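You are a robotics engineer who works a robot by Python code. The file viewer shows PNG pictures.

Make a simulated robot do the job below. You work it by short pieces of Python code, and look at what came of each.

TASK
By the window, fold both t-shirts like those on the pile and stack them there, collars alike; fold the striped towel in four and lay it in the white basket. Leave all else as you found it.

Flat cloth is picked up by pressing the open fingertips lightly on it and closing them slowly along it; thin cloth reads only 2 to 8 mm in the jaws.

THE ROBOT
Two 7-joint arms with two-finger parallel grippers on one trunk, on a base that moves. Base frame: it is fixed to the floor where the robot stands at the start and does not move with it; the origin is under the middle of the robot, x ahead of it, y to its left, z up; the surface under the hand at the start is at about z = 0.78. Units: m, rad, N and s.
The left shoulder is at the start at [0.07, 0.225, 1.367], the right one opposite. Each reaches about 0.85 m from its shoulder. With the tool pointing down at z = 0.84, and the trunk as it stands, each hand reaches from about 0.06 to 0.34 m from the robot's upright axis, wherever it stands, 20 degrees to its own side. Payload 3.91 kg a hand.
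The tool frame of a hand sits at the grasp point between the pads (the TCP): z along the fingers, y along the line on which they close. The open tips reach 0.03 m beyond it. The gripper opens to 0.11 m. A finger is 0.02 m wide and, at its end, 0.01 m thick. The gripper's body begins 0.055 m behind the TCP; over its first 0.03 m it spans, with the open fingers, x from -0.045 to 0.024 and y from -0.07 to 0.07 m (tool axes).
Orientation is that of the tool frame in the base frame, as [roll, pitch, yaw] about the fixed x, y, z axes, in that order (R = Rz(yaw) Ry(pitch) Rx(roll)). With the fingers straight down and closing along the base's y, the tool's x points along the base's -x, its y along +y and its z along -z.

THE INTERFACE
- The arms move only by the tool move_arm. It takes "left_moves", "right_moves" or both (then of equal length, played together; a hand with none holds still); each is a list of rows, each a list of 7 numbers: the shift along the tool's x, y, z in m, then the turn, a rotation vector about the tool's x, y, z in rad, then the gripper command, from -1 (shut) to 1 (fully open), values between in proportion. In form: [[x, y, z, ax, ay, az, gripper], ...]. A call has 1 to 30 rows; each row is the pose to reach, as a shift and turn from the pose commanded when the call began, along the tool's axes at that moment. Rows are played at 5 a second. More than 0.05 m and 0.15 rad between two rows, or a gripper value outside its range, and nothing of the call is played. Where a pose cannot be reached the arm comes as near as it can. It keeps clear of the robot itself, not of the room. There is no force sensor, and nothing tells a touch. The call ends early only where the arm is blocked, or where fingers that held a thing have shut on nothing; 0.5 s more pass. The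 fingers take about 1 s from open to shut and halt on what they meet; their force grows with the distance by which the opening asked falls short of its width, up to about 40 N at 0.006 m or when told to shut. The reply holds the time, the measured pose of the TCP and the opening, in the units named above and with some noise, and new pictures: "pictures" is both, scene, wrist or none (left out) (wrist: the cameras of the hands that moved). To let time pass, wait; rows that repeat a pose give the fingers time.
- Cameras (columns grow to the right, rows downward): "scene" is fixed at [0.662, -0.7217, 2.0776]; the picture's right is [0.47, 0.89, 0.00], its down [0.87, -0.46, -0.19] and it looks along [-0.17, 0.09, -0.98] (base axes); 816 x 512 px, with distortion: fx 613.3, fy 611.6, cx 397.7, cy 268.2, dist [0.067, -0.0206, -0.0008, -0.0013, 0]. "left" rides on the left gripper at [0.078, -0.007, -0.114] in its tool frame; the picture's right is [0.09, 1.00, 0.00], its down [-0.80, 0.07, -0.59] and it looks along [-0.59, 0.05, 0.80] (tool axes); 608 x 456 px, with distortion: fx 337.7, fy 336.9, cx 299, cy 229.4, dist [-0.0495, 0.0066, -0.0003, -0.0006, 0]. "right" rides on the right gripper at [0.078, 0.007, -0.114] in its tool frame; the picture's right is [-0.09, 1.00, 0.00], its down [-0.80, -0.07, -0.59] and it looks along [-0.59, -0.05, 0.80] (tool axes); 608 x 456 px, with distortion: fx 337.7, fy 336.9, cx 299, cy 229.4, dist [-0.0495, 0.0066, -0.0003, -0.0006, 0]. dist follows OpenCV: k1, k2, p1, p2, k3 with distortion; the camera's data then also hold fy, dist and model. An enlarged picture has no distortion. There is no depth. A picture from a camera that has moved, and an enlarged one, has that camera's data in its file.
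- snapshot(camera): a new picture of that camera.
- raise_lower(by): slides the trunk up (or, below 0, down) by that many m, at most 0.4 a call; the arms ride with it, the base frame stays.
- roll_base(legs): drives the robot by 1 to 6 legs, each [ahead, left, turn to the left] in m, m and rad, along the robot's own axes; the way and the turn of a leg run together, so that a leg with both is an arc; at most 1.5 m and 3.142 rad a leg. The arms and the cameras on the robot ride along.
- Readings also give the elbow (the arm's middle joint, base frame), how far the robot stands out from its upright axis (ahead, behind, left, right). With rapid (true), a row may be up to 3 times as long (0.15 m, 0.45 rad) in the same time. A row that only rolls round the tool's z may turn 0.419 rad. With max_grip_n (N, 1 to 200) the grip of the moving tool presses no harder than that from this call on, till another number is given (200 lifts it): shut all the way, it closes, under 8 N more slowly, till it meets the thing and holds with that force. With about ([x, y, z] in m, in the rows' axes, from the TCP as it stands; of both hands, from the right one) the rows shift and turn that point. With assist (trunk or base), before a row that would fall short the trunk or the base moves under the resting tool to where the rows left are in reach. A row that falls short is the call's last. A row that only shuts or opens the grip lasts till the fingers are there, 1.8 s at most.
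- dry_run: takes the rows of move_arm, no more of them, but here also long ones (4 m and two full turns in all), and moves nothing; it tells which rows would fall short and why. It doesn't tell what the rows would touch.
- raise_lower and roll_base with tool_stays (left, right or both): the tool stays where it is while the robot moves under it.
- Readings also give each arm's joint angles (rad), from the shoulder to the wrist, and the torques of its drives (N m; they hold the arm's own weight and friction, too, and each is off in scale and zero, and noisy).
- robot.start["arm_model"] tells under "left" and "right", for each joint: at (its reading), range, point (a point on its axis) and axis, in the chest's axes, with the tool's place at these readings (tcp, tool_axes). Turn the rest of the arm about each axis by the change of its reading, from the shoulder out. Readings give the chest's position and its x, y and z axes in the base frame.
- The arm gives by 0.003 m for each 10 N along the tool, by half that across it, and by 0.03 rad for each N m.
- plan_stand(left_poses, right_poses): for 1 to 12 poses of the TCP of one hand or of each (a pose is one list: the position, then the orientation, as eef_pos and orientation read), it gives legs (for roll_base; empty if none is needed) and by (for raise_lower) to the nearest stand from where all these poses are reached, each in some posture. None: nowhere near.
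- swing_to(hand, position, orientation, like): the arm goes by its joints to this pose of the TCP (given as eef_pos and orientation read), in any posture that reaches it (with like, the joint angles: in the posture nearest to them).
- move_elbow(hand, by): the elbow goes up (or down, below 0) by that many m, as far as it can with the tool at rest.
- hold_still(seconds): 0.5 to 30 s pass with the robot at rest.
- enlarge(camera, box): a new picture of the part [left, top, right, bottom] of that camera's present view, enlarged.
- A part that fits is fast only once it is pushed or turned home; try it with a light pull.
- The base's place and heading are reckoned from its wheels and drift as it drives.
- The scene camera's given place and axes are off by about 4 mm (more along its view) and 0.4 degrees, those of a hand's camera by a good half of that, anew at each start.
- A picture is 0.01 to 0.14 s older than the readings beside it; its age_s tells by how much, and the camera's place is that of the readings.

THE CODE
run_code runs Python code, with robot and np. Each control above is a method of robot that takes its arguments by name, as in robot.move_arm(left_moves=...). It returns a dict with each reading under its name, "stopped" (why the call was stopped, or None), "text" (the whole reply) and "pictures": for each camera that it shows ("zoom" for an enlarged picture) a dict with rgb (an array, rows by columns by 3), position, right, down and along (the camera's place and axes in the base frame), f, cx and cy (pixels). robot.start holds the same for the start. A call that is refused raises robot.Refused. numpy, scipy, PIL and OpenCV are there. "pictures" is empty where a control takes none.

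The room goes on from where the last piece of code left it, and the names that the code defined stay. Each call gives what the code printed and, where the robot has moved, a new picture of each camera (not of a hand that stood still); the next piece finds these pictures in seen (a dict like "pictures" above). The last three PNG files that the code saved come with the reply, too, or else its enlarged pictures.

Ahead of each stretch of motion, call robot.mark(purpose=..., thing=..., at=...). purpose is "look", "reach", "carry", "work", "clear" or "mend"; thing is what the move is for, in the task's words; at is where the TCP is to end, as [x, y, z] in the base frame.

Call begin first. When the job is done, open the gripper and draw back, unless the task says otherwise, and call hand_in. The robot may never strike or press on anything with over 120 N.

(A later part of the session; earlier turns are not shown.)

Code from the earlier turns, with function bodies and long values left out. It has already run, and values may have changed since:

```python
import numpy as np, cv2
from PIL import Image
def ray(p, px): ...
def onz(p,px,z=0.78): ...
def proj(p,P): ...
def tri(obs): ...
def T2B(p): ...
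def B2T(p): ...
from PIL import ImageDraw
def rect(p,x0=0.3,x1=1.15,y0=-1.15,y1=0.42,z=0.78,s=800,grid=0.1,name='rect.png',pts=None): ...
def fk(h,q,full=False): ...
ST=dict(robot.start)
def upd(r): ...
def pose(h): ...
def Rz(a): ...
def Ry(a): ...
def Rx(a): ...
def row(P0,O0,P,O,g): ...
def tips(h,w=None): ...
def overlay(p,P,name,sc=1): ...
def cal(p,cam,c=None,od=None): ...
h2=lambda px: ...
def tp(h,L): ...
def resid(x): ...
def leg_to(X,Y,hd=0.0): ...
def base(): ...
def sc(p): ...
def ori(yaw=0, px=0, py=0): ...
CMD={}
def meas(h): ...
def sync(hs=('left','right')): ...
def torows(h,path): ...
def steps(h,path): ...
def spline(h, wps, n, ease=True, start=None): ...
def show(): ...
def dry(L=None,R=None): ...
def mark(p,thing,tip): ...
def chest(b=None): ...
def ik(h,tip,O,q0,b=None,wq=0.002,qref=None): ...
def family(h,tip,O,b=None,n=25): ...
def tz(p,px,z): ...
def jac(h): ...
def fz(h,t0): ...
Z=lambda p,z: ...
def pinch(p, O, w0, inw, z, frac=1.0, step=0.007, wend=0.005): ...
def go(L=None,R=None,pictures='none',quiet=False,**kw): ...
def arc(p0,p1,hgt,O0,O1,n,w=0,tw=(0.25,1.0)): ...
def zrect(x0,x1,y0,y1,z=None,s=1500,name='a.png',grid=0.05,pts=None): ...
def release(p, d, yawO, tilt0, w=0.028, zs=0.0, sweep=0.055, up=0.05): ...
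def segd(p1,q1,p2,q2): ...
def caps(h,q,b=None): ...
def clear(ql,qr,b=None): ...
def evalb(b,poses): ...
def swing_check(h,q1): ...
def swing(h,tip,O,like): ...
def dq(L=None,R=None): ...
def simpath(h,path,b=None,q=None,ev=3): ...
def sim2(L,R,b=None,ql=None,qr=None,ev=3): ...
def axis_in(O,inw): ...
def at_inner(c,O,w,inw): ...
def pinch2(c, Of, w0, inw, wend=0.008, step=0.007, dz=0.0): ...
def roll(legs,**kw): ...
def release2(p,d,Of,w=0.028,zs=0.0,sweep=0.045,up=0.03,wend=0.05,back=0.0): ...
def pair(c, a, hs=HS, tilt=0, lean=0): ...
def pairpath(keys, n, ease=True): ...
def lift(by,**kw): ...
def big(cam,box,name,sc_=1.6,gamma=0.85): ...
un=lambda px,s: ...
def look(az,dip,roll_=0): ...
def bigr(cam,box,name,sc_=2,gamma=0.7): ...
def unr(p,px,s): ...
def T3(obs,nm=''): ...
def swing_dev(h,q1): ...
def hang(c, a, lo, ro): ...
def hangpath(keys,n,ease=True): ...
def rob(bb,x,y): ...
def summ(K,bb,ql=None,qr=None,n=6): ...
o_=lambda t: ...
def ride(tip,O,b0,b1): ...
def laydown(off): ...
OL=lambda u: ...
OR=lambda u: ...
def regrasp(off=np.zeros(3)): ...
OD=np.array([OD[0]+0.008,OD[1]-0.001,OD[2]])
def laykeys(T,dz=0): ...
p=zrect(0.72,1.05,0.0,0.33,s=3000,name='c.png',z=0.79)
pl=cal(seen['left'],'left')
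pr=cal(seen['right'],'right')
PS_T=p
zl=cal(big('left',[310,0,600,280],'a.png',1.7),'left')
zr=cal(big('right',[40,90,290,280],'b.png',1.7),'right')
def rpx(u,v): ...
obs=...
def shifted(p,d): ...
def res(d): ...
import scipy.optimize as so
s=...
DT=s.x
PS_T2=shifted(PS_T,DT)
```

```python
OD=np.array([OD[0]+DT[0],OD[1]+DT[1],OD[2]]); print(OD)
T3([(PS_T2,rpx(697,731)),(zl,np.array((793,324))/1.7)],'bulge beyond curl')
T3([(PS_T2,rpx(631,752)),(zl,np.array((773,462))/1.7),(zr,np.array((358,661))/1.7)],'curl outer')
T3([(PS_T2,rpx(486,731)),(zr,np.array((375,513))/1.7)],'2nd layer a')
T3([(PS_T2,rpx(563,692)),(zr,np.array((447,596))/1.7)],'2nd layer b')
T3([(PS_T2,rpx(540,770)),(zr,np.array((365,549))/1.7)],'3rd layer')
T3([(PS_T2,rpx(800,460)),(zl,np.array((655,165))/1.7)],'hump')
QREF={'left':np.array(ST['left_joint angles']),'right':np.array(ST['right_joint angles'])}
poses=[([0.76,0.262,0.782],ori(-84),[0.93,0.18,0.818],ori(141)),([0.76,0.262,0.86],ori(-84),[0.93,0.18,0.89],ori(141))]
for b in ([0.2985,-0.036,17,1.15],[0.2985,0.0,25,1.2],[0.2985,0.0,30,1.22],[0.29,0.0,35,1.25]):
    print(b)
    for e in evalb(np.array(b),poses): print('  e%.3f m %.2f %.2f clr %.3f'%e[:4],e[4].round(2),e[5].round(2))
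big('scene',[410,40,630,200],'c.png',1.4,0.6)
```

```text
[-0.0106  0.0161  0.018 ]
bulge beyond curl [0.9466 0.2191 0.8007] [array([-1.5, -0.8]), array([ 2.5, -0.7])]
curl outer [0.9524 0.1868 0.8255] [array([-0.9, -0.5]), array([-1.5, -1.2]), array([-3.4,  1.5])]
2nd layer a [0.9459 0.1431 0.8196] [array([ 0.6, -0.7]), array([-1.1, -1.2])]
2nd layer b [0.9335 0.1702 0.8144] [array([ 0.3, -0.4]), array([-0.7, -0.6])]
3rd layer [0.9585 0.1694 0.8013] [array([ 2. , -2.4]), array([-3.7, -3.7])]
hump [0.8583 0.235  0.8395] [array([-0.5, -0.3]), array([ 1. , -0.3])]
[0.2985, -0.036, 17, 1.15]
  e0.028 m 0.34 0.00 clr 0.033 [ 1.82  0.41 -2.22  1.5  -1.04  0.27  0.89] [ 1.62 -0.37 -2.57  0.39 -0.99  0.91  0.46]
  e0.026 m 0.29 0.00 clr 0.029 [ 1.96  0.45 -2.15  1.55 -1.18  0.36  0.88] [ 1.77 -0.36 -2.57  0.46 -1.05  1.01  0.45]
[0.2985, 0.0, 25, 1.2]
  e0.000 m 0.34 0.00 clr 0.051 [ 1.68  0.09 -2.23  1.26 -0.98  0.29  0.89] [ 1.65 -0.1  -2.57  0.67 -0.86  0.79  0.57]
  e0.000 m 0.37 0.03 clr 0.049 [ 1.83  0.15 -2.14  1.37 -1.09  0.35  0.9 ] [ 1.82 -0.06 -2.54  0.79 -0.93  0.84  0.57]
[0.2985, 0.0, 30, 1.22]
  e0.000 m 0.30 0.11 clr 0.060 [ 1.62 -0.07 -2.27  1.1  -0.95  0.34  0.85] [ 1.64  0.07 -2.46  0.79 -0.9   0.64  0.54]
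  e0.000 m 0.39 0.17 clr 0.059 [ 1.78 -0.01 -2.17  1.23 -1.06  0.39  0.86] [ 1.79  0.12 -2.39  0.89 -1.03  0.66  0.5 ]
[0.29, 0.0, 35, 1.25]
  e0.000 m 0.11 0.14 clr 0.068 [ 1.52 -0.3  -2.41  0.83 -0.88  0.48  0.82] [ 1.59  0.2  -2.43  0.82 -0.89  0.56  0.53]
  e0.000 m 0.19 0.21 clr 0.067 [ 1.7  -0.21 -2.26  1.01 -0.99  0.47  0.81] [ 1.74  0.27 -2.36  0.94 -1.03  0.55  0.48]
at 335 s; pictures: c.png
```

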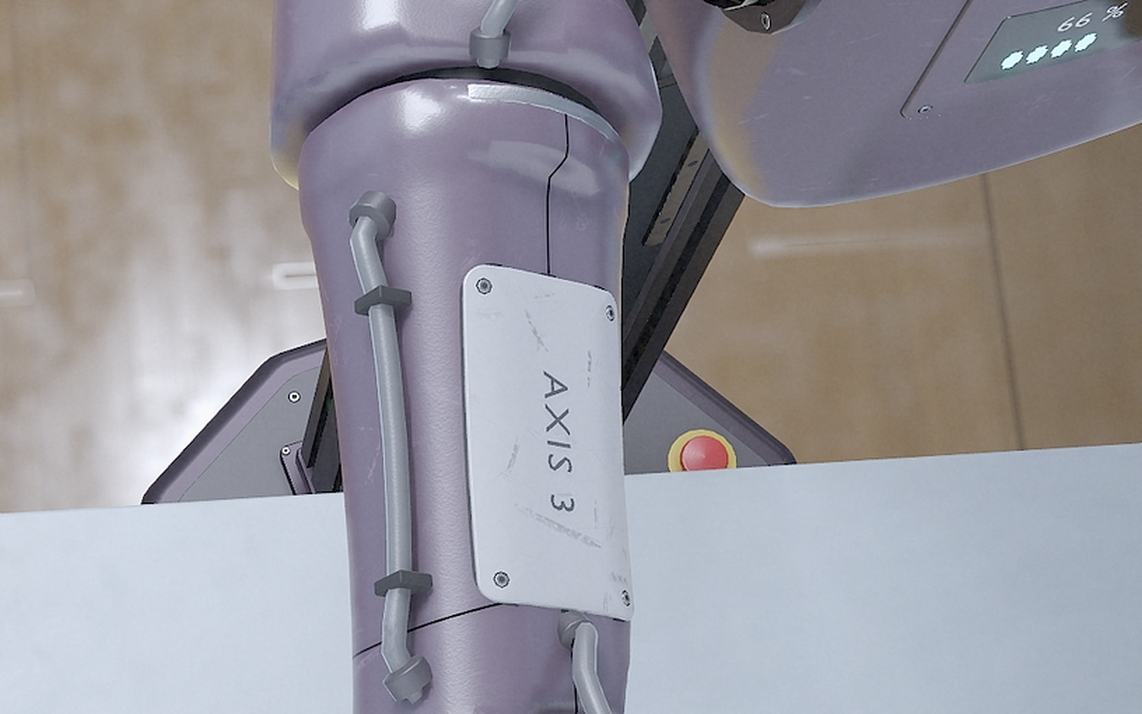

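```python
mark('reach','striped towel',[0.93,0.18,0.88])
roll([leg_to(0.305,-0.028,32)])
lift(1.215-base()[3],tool_stays='both')
L=spline('left',[(1,[0.755,0.262,0.850],ori(-84),0.040)],10)
R=spline('right',[(0.5,[0.875,0.170,0.915],ori(131),0.045),(1,[0.928,0.178,0.885],ori(141),0.045)],10)
t=dq(L,R); print(t,steps('left',L),steps('right',R))
if 'every row' in t: go(L,R)
```

```text
stopped None base [ 0.3056 -0.0246 32.0494  1.3639]
left tip [0.7163 0.28   0.9239] err mm [0. 0. 0.] rot [0. 0. 0.] w 0.0498 q [1.604, 0.176, -2.136, 1.356, -0.993, 0.155, 1.23] tq [19.06, -0.25, 7.39, -1.7, 0.06, -0.11, -0.1] elb [0.48 0.39 1.36]
right tip [0.7979 0.1566 0.9245] err mm [0. 0. 0.] rot [0. 0. 0.] w 0.05 q [1.585, 0.374, -2.087, 1.431, -1.033, 0.096, 1.065] tq [22.9, 0.1, 4.61, -0.72, 0.01, -0.07, -0.01] elb [ 0.78 -0.11  1.36]
stopped None base [ 0.3056 -0.0246 32.0494  1.2142]
every row is in reach (np.float64(0.010548042382163406), 0.057260551997031124) (np.float64(0.017505164377831246), 0.04251740700977049)
left tip [0.7549 0.2615 0.8494] err mm [-0.1 -0.5 -0.6] rot [-0.002  0.001  0.001] w 0.0408 q [1.77, 0.035, -2.142, 1.278, -1.075, 0.344, 0.819] tq [19.22, 0.62, 6.73, -3.18, -0.09, -0.09, -0.11] elb [0.5  0.35 1.26]
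right tip [0.9288 0.1776 0.8844] err mm [ 0.8 -0.4 -0.6] rot [-0.003  0.002 -0.003] w 0.044 q [1.749, 0.182, -2.199, 0.894, -1.194, 0.501, 0.424] tq [27.21, 0.57, 3.32, -4.12, 0.08, -0.07, 0.01] elb [ 0.76 -0.05  1.26]
at 343 s; pictures: scene, right, left
```

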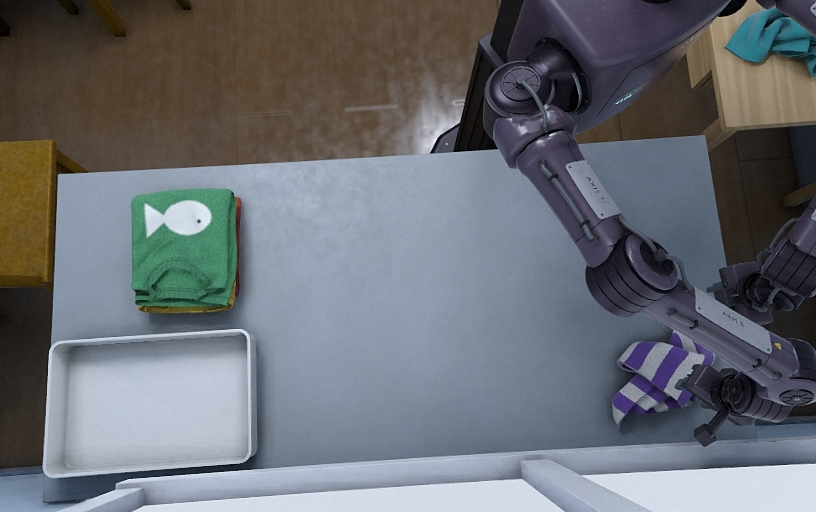

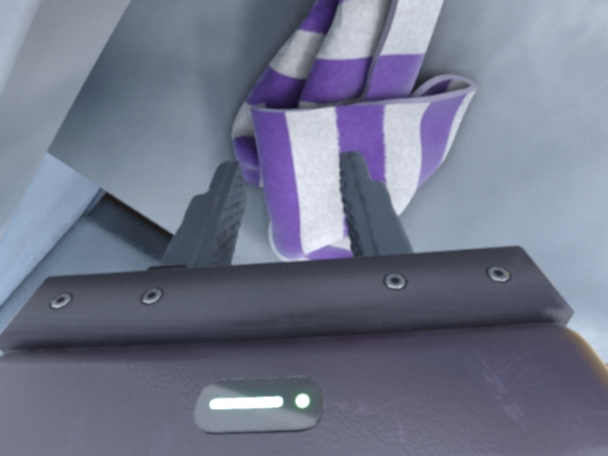

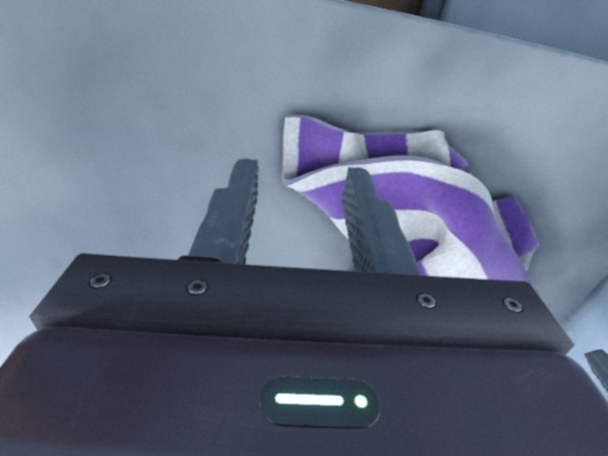

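```python
zl2=cal(big('left',[260,90,480,255],'a.png',1.7),'left'); zr2=cal(big('right',[215,45,415,195],'b.png',1.7),'right')
pl=cal(seen['left'],'left'); pr=cal(seen['right'],'right')
T3([(PS_T2,rpx(838,117)),(pl,(285,117))],'A')
T3([(PS_T2,rpx(718,130)),(pl,(283,181))],'foldA')
T3([(PS_T2,rpx(861,221)),(pl,(347,131))],'A purple/white')
T3([(PS_T2,rpx(601,717)),(pr,(285,111))],'e1')
T3([(PS_T2,rpx(527,657)),(pr,(335,105))],'e2')
T3([(PS_T2,rpx(461,596)),(pr,(383,102))],'e3')
```

```text
A [0.7433 0.2713 0.7914] [array([0.1, 0.2]), array([-0.3, -0. ])]
foldA [0.7486 0.2301 0.7942] [array([0.3, 1.2]), array([-1.3, -0. ])]
A purple/white [0.7791 0.2738 0.802 ] [array([0.3, 0.6]), array([-0.8,  0.1])]
e1 [0.9415 0.1691 0.8426] [array([-1.5,  1.2]), array([-0.2,  2.4])]
e2 [0.9227 0.1486 0.8347] [array([-1.5,  1.4]), array([-0.2,  2.5])]
e3 [0.9034 0.1286 0.8308] [array([-1.9,  2. ]), array([-0.3,  3.3])]
at 343 s; pictures: a.png, b.png
```

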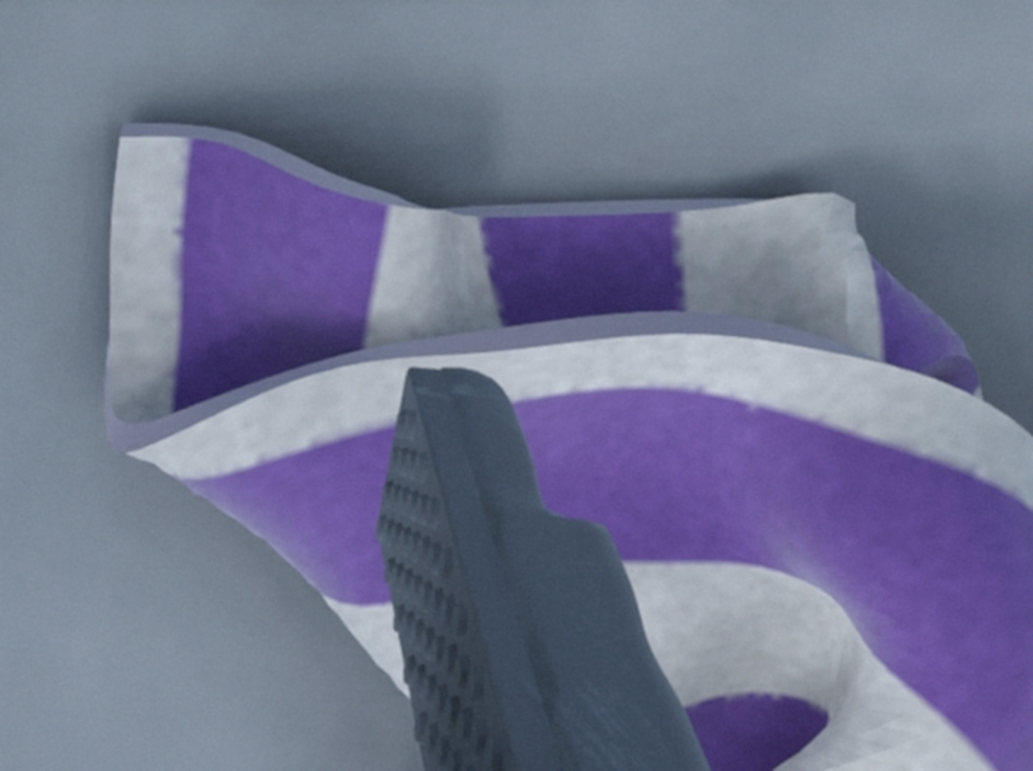

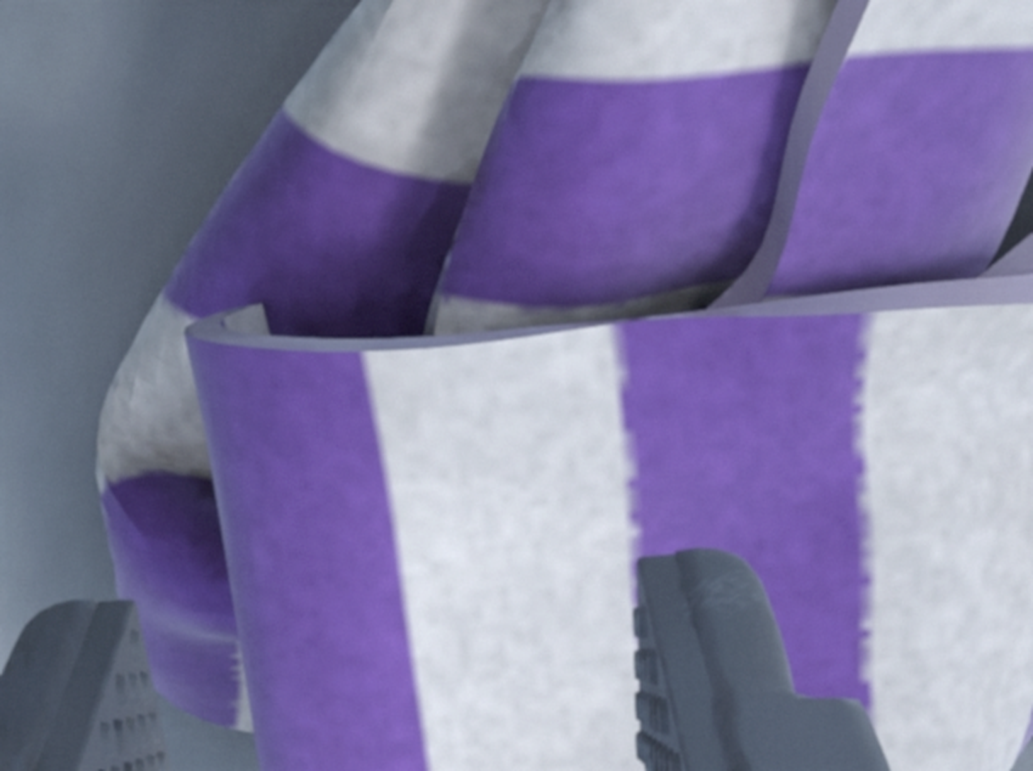

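```python
for n_,px,z in [('e1',(362,351),0.835),('hook',(187,331),0.829),('hook2',(240,680),0.829),('e2',(612,324),0.831),('Btip',(262,305),0.817)]: print(n_,tz(zr2,np.array(px)/1.7,z).round(4))
hk=tz(zr2,np.array((187,331))/1.7,0.829)[0]
lB=np.array([-0.643,-0.766,0]); eB=np.array([0.766,-0.643,0])
cR=Z(hk-0.014*eB+0.035*lB,0.818); cL=np.array([0.776,0.267,0.7815]); W=0.043
OLf=lambda u: ori(-84,px=1.5); ORf=lambda u: ori(140)
tL=at_inner(cL,OLf(0),W,[1,0]); tR=at_inner(cR,ORf(0),W,lB)
L=spline('left',[(0.6,tL+[0,0,0.028],OLf(0),W),(1,tL,OLf(0),W)],8)+pinch2(cL,OLf,W,[1,0],wend=0.005)
R=spline('right',[(0.6,tR+[0,0,0.026],ORf(0),W),(1,tR,ORf(0),W)],8)+pinch2(cR,ORf,W,lB,wend=0.005,dz=0.002)
print(tL,tR,L[-1][0],R[-1][0]); print(dq(L,R))
def tipcorners(t,O,w):
    return [t+O[:,1]*s*(w/2+k)+O[:,0]*a for s in (-1,1) for k,a in ((0,-0.01),(0,0.01),(0.01,0.01),(0.01,-0.01))]
for zz,pts,nm in ((zl2,tipcorners(tL+[0,0,0.012],OLf(0),W),'a.png'),(zr2,tipcorners(Z(tR,0.83),ORf(0),W),'b.png')):
    I=Image.open(nm).convert('RGB'); D=ImageDraw.Draw(I); uv=proj(zz,T2B(np.array(pts)))*1.7
    for k in (0,4): D.polygon([tuple(v) for v in uv[k:k+4]],outline=(255,0,0))
    I.save(nm)
```

```text
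e1 [[0.9406 0.1703 0.835 ]]
hook [[0.9549 0.1843 0.829 ]]
hook2 [[0.921  0.2132 0.829 ]]
e2 [[0.9222 0.149  0.831 ]]
Btip [[0.9492 0.1793 0.817 ]]
[0.7546 0.2648 0.7809] [0.9355 0.183  0.818 ] [0.7735 0.2667 0.7814] [0.9233 0.1684 0.82  ]
every row is in reach
at 343 s; pictures: scene, a.png, b.png
```

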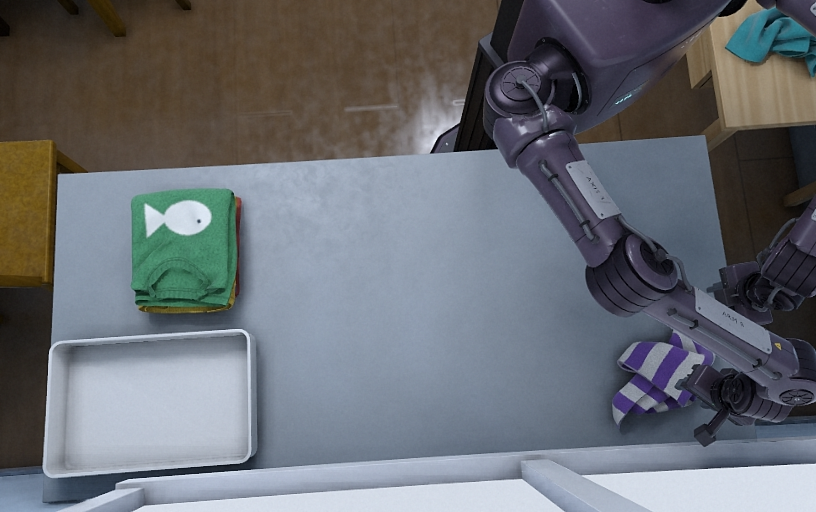

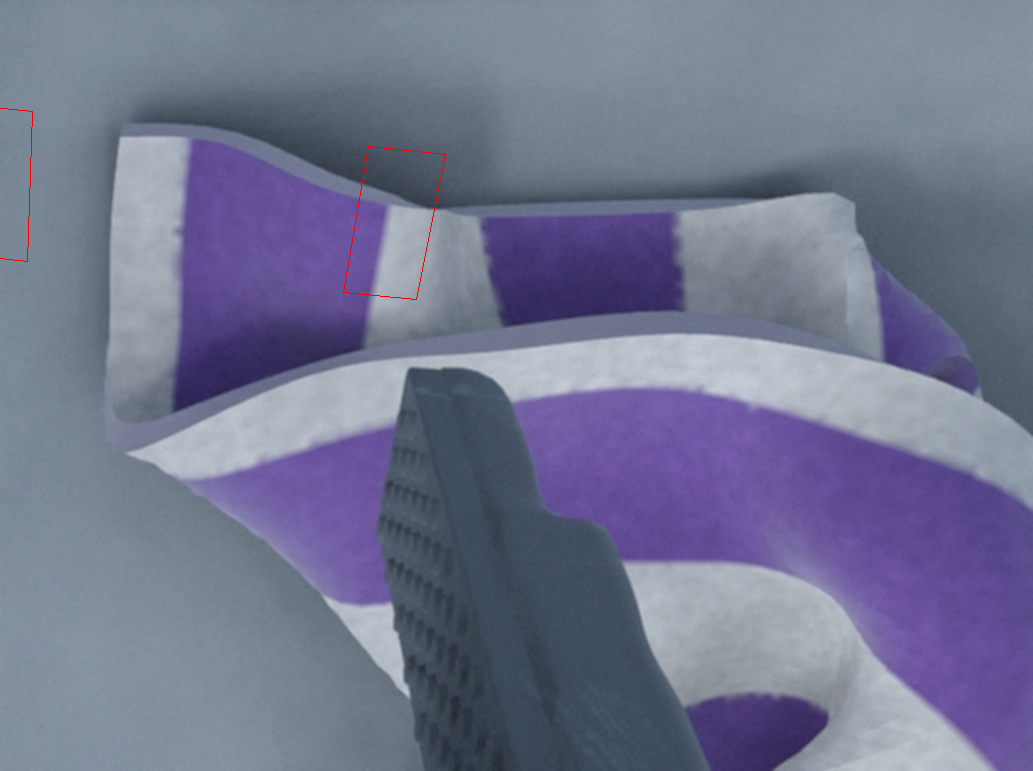

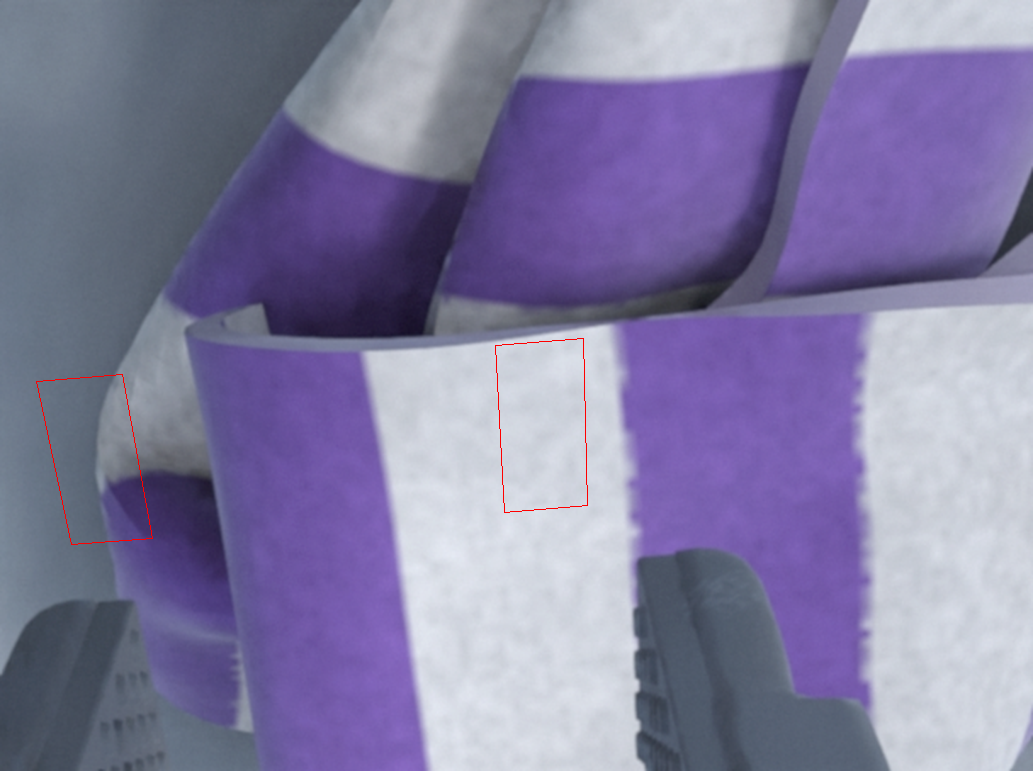

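```python
mark('reach','striped towel',R[-1][0]); go(L,R)
```

```text
left tip [0.7738 0.2661 0.783 ] err mm [ 0.3 -0.6  1.6] rot [-0.004  0.001  0.001] w 0.0045 q [1.62, -0.047, -2.229, 1.084, -0.963, 0.321, 0.771] tq [17.09, -0.07, 4.9, -2.68, 0.43, -0.32, -0.1] elb [0.52 0.34 1.22]
right tip [0.9231 0.1675 0.82  ] err mm [-0.2 -1.   0. ] rot [-0.001  0.001  0.   ] w 0.0045 q [1.607, 0.206, -2.145, 0.866, -1.14, 0.38, 0.421] tq [26.8, 0.43, 3.41, -3.5, -0.08, 0.03, -0.02] elb [ 0.76 -0.06  1.22]
at 347 s; pictures: scene, right, left
```

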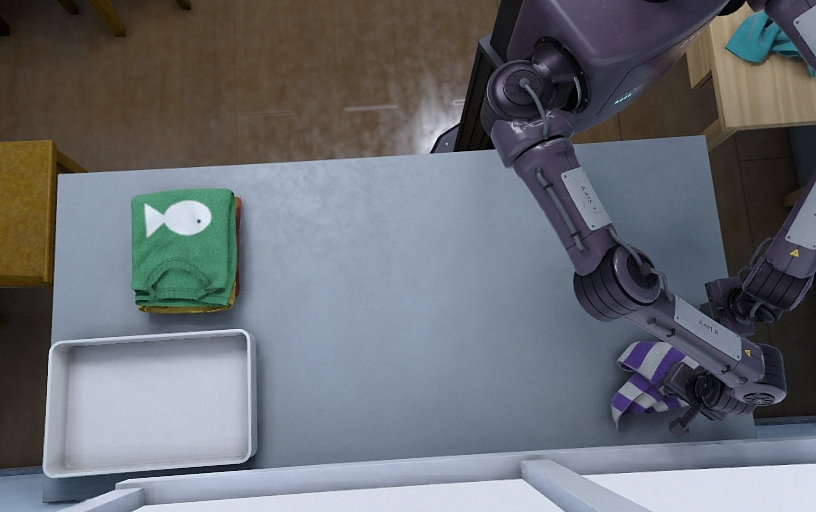

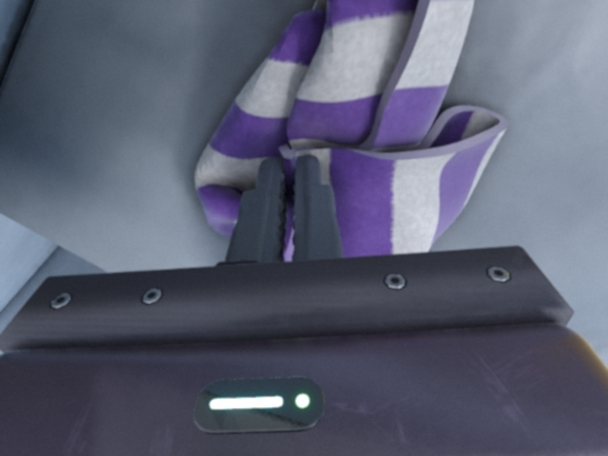

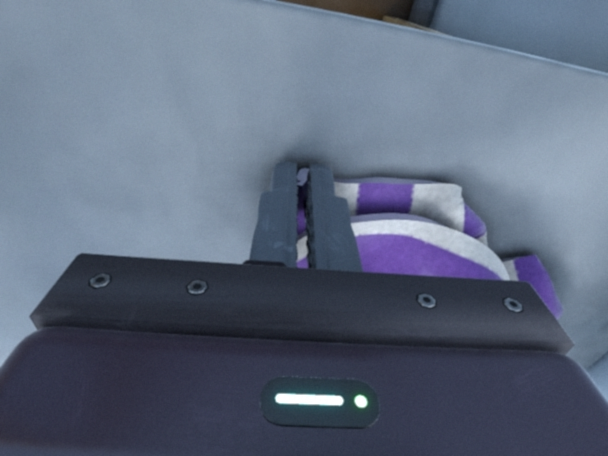

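```python
mark('work','striped towel',[0.727,0.168,1.24])
lift(1.43-base()[3]); show()
```

```text
stopped None base [ 0.3056 -0.0246 32.0494  1.4291]
left tip [0.7744 0.2668 0.9948] err mm [0. 0. 0.] rot [0. 0. 0.] w 0.0043 q [1.609, -0.042, -2.215, 1.084, -0.976, 0.304, 0.761] tq [20.27, -0.13, 6.18, -2.85, -0.13, -0.13, -0.1] elb [0.52 0.34 1.43]
right tip [0.9241 0.1678 1.034 ] err mm [0. 0. 0.] rot [0. 0. 0.] w 0.0045 q [1.607, 0.213, -2.138, 0.878, -1.143, 0.372, 0.422] tq [27.2, 0.71, 3.56, -3.23, -0.1, -0.05, 0.02] elb [ 0.76 -0.06  1.43]
at 351 s; pictures: scene, right, left
```

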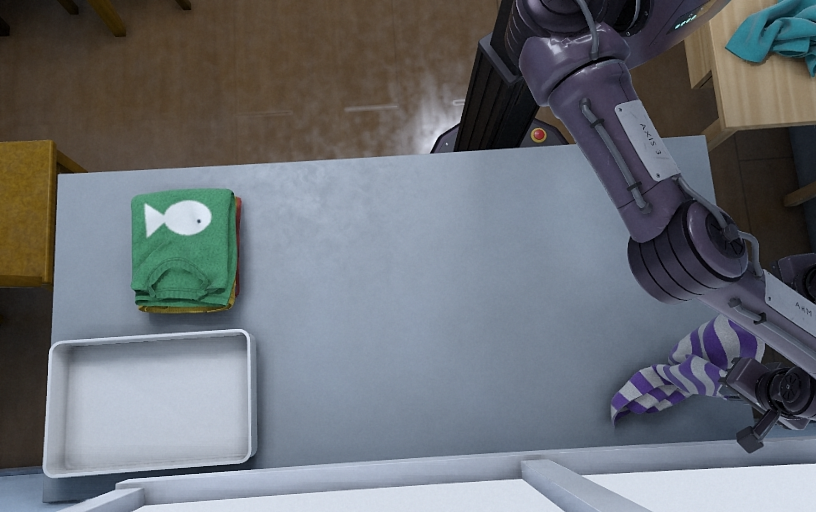

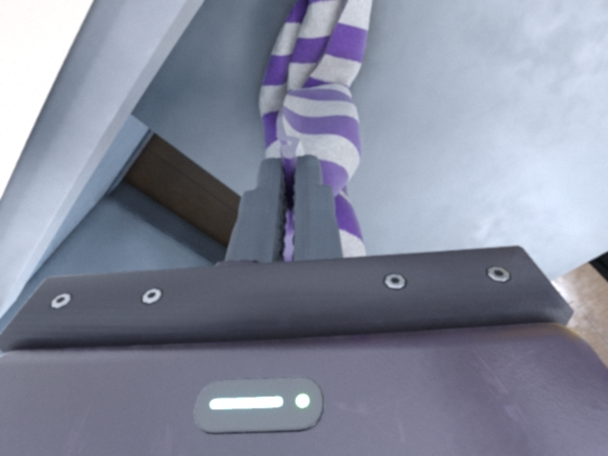

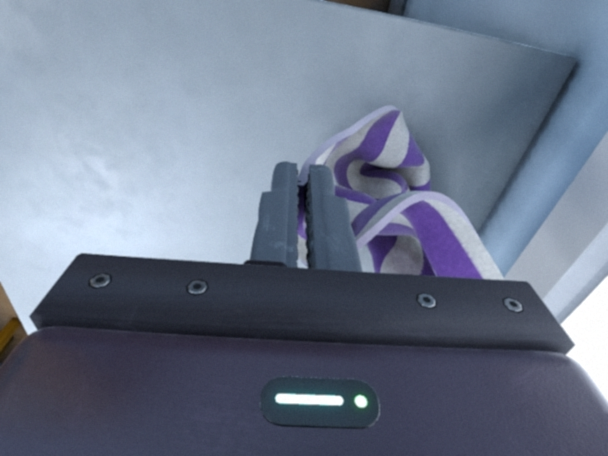

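```python
b=base()
def spreadpath(x,y,z,hs,tilt,lean,n=20):
    c=rob(b,x,y); l,r_=pair([c[0],c[1],z],b[2],hs,tilt,lean)
    lm=(CMD['left'][0]+l[0])/2+[0,0,0.02]; rm=(CMD['right'][0]+r_[0])/2+[0,0,0.02]
    L=spline('left',[(1,l[0],l[1],0)],n); R=spline('right',[(1,r_[0],r_[1],0)],n); return L,R
for args in [(0.47,-0.04,1.25,0.125,40,20),(0.50,-0.04,1.25,0.125,50,10),(0.45,-0.04,1.25,0.125,25,30),(0.52,-0.04,1.27,0.125,55,15)]:
    L,R=spreadpath(*args); print(args,dq(L,R)); sim2(L,R,ev=9)
```

```text
(0.47, -0.04, 1.25, 0.125, 40, 20) every row is in reach
[ 1.62 -0.02 -2.21  1.1  -0.96  0.29  0.77] e0.000 [ 1.61  0.23 -2.12  0.9  -1.13  0.36  0.43] e0.000 clr 0.080
[ 1.89  0.51 -2.07  1.88 -0.87 -0.11  1.05] e0.000 [ 1.83  0.84 -1.96  1.83 -0.99 -0.03  0.75] e0.000 clr 0.162
[ 2.1   0.94 -1.98  2.36 -0.89 -0.34  1.21] e0.000 [ 1.96  1.31 -1.85  2.38 -0.93 -0.24  0.89] e0.000 clr 0.242
[ 2.11  0.97 -1.98  2.39 -0.89 -0.35  1.22] e0.000 [ 1.97  1.35 -1.84  2.41 -0.93 -0.24  0.89] e0.000 clr 0.248
(0.5, -0.04, 1.25, 0.125, 50, 10) every row is in reach
[ 1.62 -0.02 -2.21  1.1  -0.97  0.28  0.77] e0.000 [ 1.61  0.23 -2.12  0.9  -1.13  0.35  0.44] e0.000 clr 0.078
[ 1.9   0.43 -2.1   1.87 -0.9  -0.23  1.12] e0.000 [ 1.84  0.8  -1.98  1.84 -0.98 -0.17  0.81] e0.000 clr 0.145
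[ 2.12  0.7  -2.04  2.32 -1.   -0.59  1.42] e0.000 [ 1.96  1.15 -1.91  2.38 -0.94 -0.57  0.99] e0.000 clr 0.198
[ 2.13  0.72 -2.04  2.34 -1.01 -0.62  1.45] e0.000 [ 1.97  1.17 -1.91  2.41 -0.94 -0.6   1.  ] e0.000 clr 0.200
(0.45, -0.04, 1.25, 0.125, 25, 30) every row is in reach
[ 1.62 -0.02 -2.21  1.1  -0.97  0.3   0.76] e0.000 [ 1.61  0.23 -2.13  0.88 -1.13  0.38  0.42] e0.000 clr 0.080
[ 1.86  0.55 -2.04  1.83 -0.87  0.07  0.99] e0.000 [ 1.81  0.84 -1.93  1.74 -1.03  0.16  0.71] e0.000 clr 0.178
[ 2.04  1.07 -1.92  2.27 -0.86  0.04  1.13] e0.000 [ 1.94  1.34 -1.79  2.25 -0.97  0.15  0.87] e0.000 clr 0.277
[ 2.05  1.1  -1.91  2.3  -0.86  0.04  1.14] e0.000 [ 1.95  1.38 -1.78  2.28 -0.97  0.16  0.89] e0.000 clr 0.283
(0.52, -0.04, 1.27, 0.125, 55, 15) every row is in reach
[ 1.62 -0.02 -2.21  1.11 -0.96  0.28  0.77] e0.000 [ 1.61  0.24 -2.12  0.9  -1.12  0.35  0.43] e0.000 clr 0.080
[ 1.91  0.48 -2.1   1.89 -0.85 -0.24  1.05] e0.000 [ 1.84  0.84 -1.97  1.84 -0.93 -0.17  0.74] e0.000 clr 0.155
[ 2.1   0.84 -2.05  2.32 -0.81 -0.64  1.16] e0.000 [ 1.93  1.26 -1.9   2.36 -0.74 -0.54  0.75] e0.000 clr 0.225
[ 2.11  0.86 -2.05  2.34 -0.8  -0.66  1.16] e0.000 [ 1.93  1.29 -1.9   2.39 -0.73 -0.56  0.74] e0.000 clr 0.229
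at 351 s; pictures: scene
```

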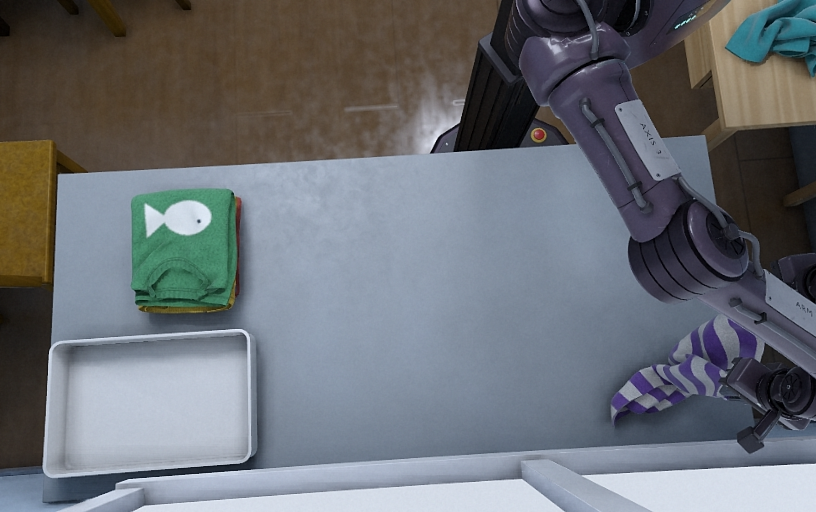

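```python
L,R=spreadpath(0.48,-0.03,1.25,0.12,30,12,n=18); t=dq(L,R); print(t,steps('left',L),steps('right',R)); sim2(L,R,ev=9)
if 'every row' in t: go(L,R)
```

```text
every row is in reach (np.float64(0.01924386831501945), 0.045151265732407964) (np.float64(0.018124267922307043), 0.041969492356103574)
[ 1.62 -0.02 -2.21  1.1  -0.97  0.3   0.77] e0.000 [ 1.61  0.23 -2.13  0.89 -1.13  0.36  0.43] e0.000 clr 0.077
[ 1.93  0.47 -2.04  1.85 -0.98 -0.03  1.14] e0.000 [ 1.86  0.76 -1.94  1.81 -1.1  -0.    0.87] e0.000 clr 0.149
[ 2.16  0.78 -1.93  2.23 -1.08 -0.12  1.39] e0.000 [ 2.04  1.03 -1.81  2.26 -1.17 -0.12  1.18] e0.000 clr 0.204
left tip [0.6628 0.306  1.2511] err mm [-1.8 -0.4  1.1] rot [0.003 0.001 0.001] w 0.004 q [2.145, 0.796, -1.901, 2.258, -1.114, -0.131, 1.408] tq [12.42, -2.4, 7.76, -3.91, 0.62, -0.57, -0.17] elb [0.3  0.48 1.55]
right tip [0.7905 0.1023 1.2506] err mm [-1.5 -0.7  0.6] rot [ 0.003 -0.001  0.005] w 0.0045 q [2.009, 1.054, -1.761, 2.293, -1.194, -0.134, 1.187] tq [14.48, -1.52, 5.19, -2.96, 0.75, -0.41, -0.06] elb [ 0.75 -0.31  1.5 ]
at 356 s; pictures: scene, right, left
```

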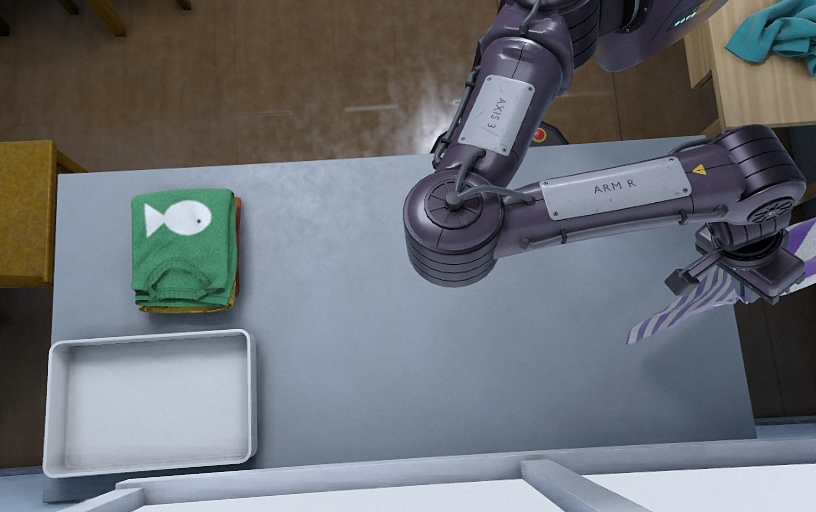

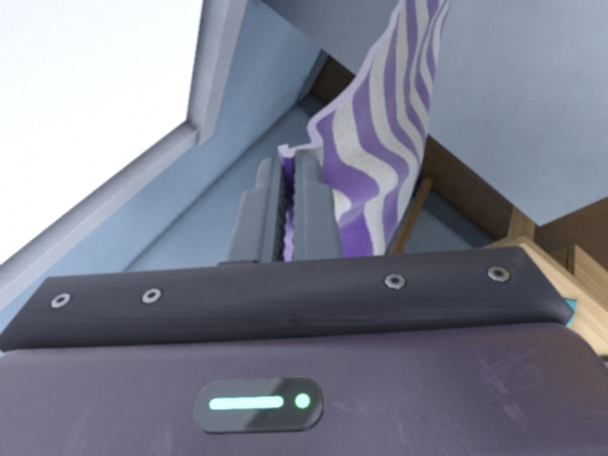

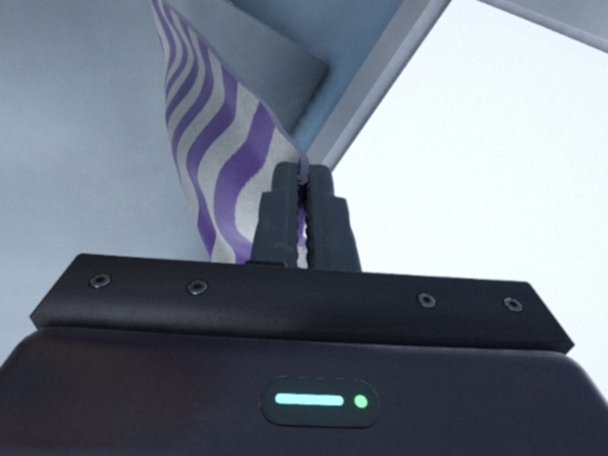

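```python
ps=sc(seen['scene']); pl=cal(seen['left'],'left'); pr=cal(seen['right'],'right')
for z in (0.78,0.80,0.82,0.85,0.88): print(z,tz(ps,(627,343),z).round(3))
big('scene',[600,200,816,370],'a.png',1.3)
```

```text
0.78 [[0.823 0.11  0.78 ]]
0.8 [[0.824 0.103 0.8  ]]
0.82 [[0.825 0.095 0.82 ]]
0.85 [[0.827 0.084 0.85 ]]
0.88 [[0.829 0.073 0.88 ]]
at 359 s; pictures: a.png
```

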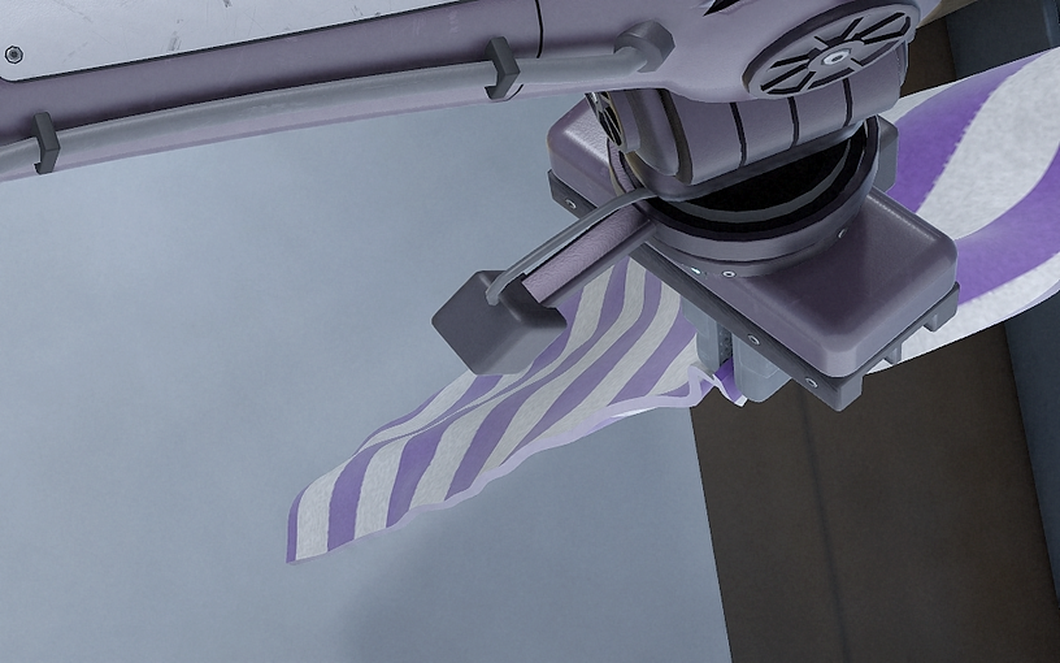

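```python
mark('carry','striped towel',[0.62,-0.30,1.25])
r=roll([leg_to(0.14,-0.27,0)])
```

```text
stopped None base [ 0.134  -0.2654  0.6513  1.431 ]
left tip [ 0.6134 -0.1672  1.2516] err mm [0. 0. 0.] rot [0. 0. 0.] w 0.004 q [2.142, 0.801, -1.901, 2.26, -1.105, -0.136, 1.4] tq [12.27, -2.54, 7.39, -3.62, 0.65, -0.44, -0.25] elb [0.39 0.17 1.55]
right tip [ 0.6175 -0.4074  1.2515] err mm [0. 0. 0.] rot [0. 0. 0.] w 0.0045 q [2.009, 1.051, -1.759, 2.292, -1.196, -0.138, 1.194] tq [14.33, -1.68, 4.87, -2.98, 0.78, -0.4, 0.0] elb [ 0.37 -0.74  1.5 ]
at 362 s; pictures: scene, right, left
```

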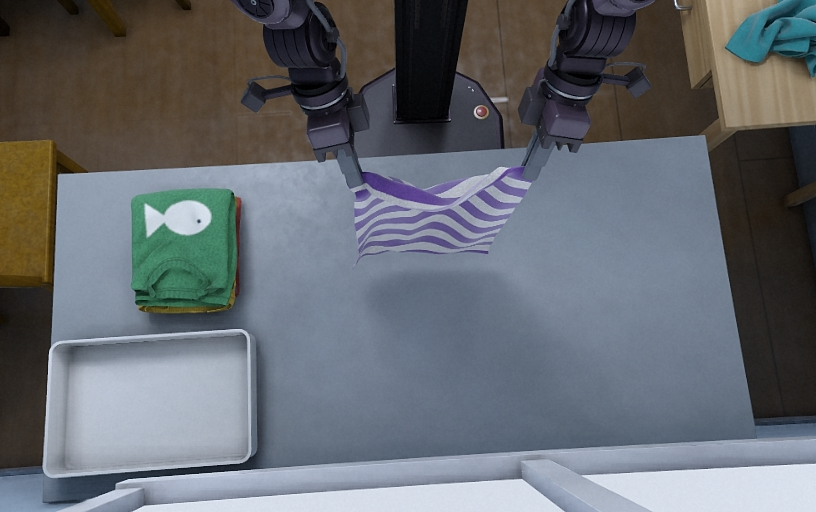

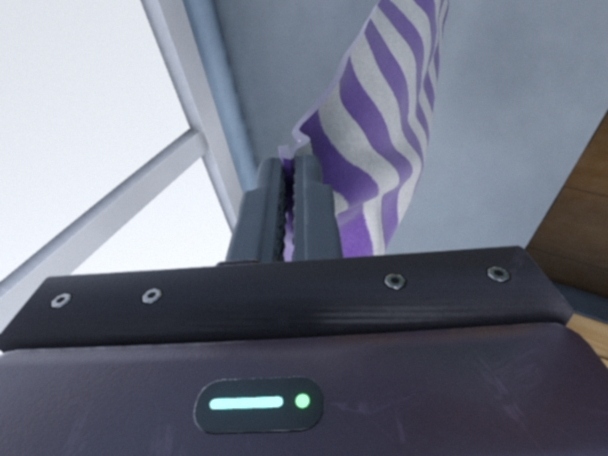

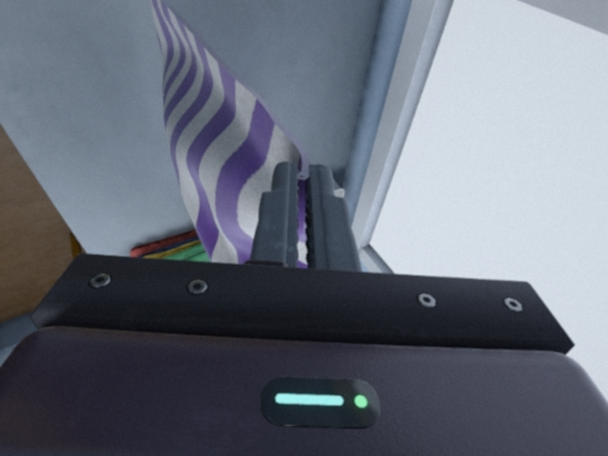

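```python
ps=sc(seen['scene']); pl=cal(seen['left'],'left'); pr=cal(seen['right'],'right')
zs=sc(big('scene',[325,140,555,285],'a.png',1.6))
for z in (0.84,0.86,0.88,0.90): print(z,tz(ps,(356,266),z).round(3),tz(ps,(488,254),z).round(3))
print(proj(ps,T2B([meas('left')[0],meas('right')[0]])))
big('left',[230,120,380,260],'b.png',1.0); big('right',[230,100,380,240],'c.png',1.0)
```

```text
0.84 [[ 0.645 -0.448  0.84 ]] [[ 0.632 -0.175  0.84 ]]
0.86 [[ 0.649 -0.447  0.86 ]] [[ 0.636 -0.178  0.86 ]]
0.88 [[ 0.653 -0.446  0.88 ]] [[ 0.64  -0.181  0.88 ]]
0.9 [[ 0.657 -0.444  0.9  ]] [[ 0.644 -0.184  0.9  ]]
[[533.3159 179.774 ]
 [363.4718 190.2211]]
at 367 s; pictures: a.png, b.png, c.png
```

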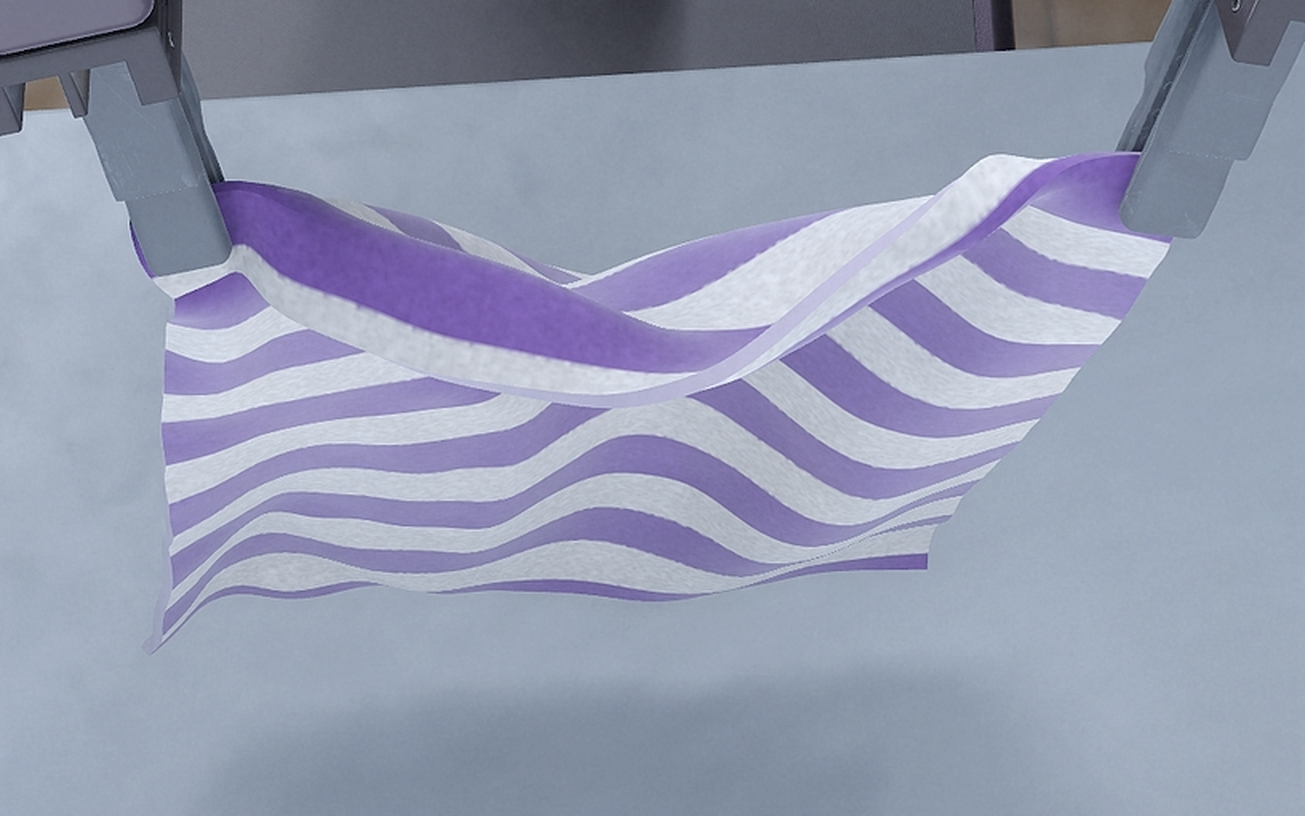

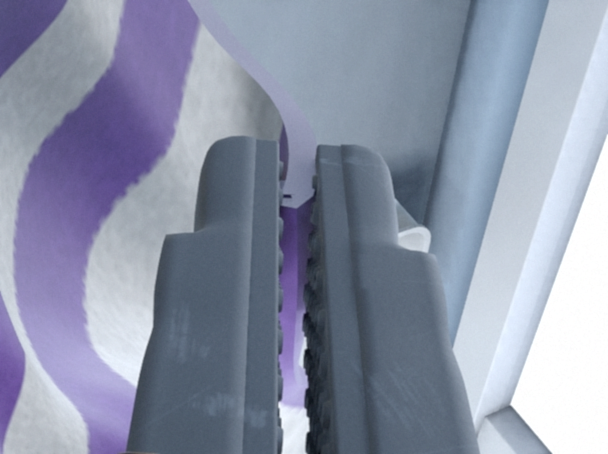

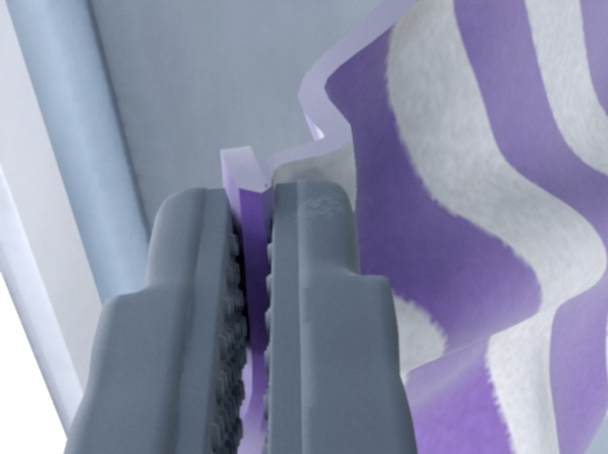

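```python
c0=(CMD['left'][0]+CMD['right'][0])/2; YT=c0[1]; print(c0)
keys=[[0,c0[0],YT,c0[2],0.9,30,12,0.12],[0.16,0.555,YT,1.21,0,22,6,0.128],[0.28,0.540,YT,1.172,0,18,4,0.130],[0.42,0.590,YT,1.138,0,18,3,0.130],[0.7,0.715,YT,1.040,0,24,2,0.130],[1,0.830,YT,0.940,0,30,2,0.130]]
L,R=pairpath(keys,29); t=dq(L,R); print(t,steps('left',L)); sim2(L,R,ev=7)
if 'every row' in t:
    mark('work','striped towel',[0.83,YT,0.94]); go(L,R)
```

```text
[ 0.6154 -0.2873  1.2515]
every row is in reach (np.float64(0.02470590151394732), 0.03430651050799196)
[ 2.14  0.78 -1.91  2.25 -1.13 -0.11  1.42] e0.000 [ 2.    1.03 -1.77  2.29 -1.22 -0.13  1.22] e0.000 clr 0.199
[ 2.07  0.68 -1.96  2.32 -1.2  -0.08  1.57] e0.000 [ 1.95  0.94 -1.84  2.37 -1.31 -0.13  1.42] e0.000 clr 0.165
[ 1.88  0.54 -2.1   1.93 -1.02 -0.19  1.32] e0.000 [ 1.76  0.77 -1.97  1.98 -1.11 -0.27  1.17] e0.000 clr 0.151
[ 1.63  0.32 -2.23  1.38 -0.71 -0.22  1.07] e0.000 [ 1.55  0.53 -2.08  1.44 -0.74 -0.29  0.89] e0.000 clr 0.152
[ 1.4   0.11 -2.29  0.85 -0.53 -0.09  0.94] e0.000 [ 1.36  0.3  -2.13  0.94 -0.54 -0.16  0.76] e0.000 clr 0.156
left tip [ 0.8311 -0.156   0.939 ] err mm [ 1.1  1.3 -1. ] rot [ 0.     0.005 -0.001] w 0.004 q [1.358, 0.178, -2.128, 0.901, -0.585, -0.185, 0.812] tq [20.96, -1.63, 5.64, -2.76, 0.98, -0.36, -0.23] elb [0.49 0.   1.36]
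right tip [ 0.8305 -0.4163  0.9391] err mm [ 0.5  1.  -0.9] rot [-0.004  0.007  0.003] w 0.0045 q [1.363, 0.349, -2.096, 1.009, -0.559, -0.209, 0.74] tq [26.06, 0.6, 3.96, -1.64, 0.84, -0.43, -0.01] elb [ 0.49 -0.57  1.36]
at 374 s; pictures: scene, right, left
```

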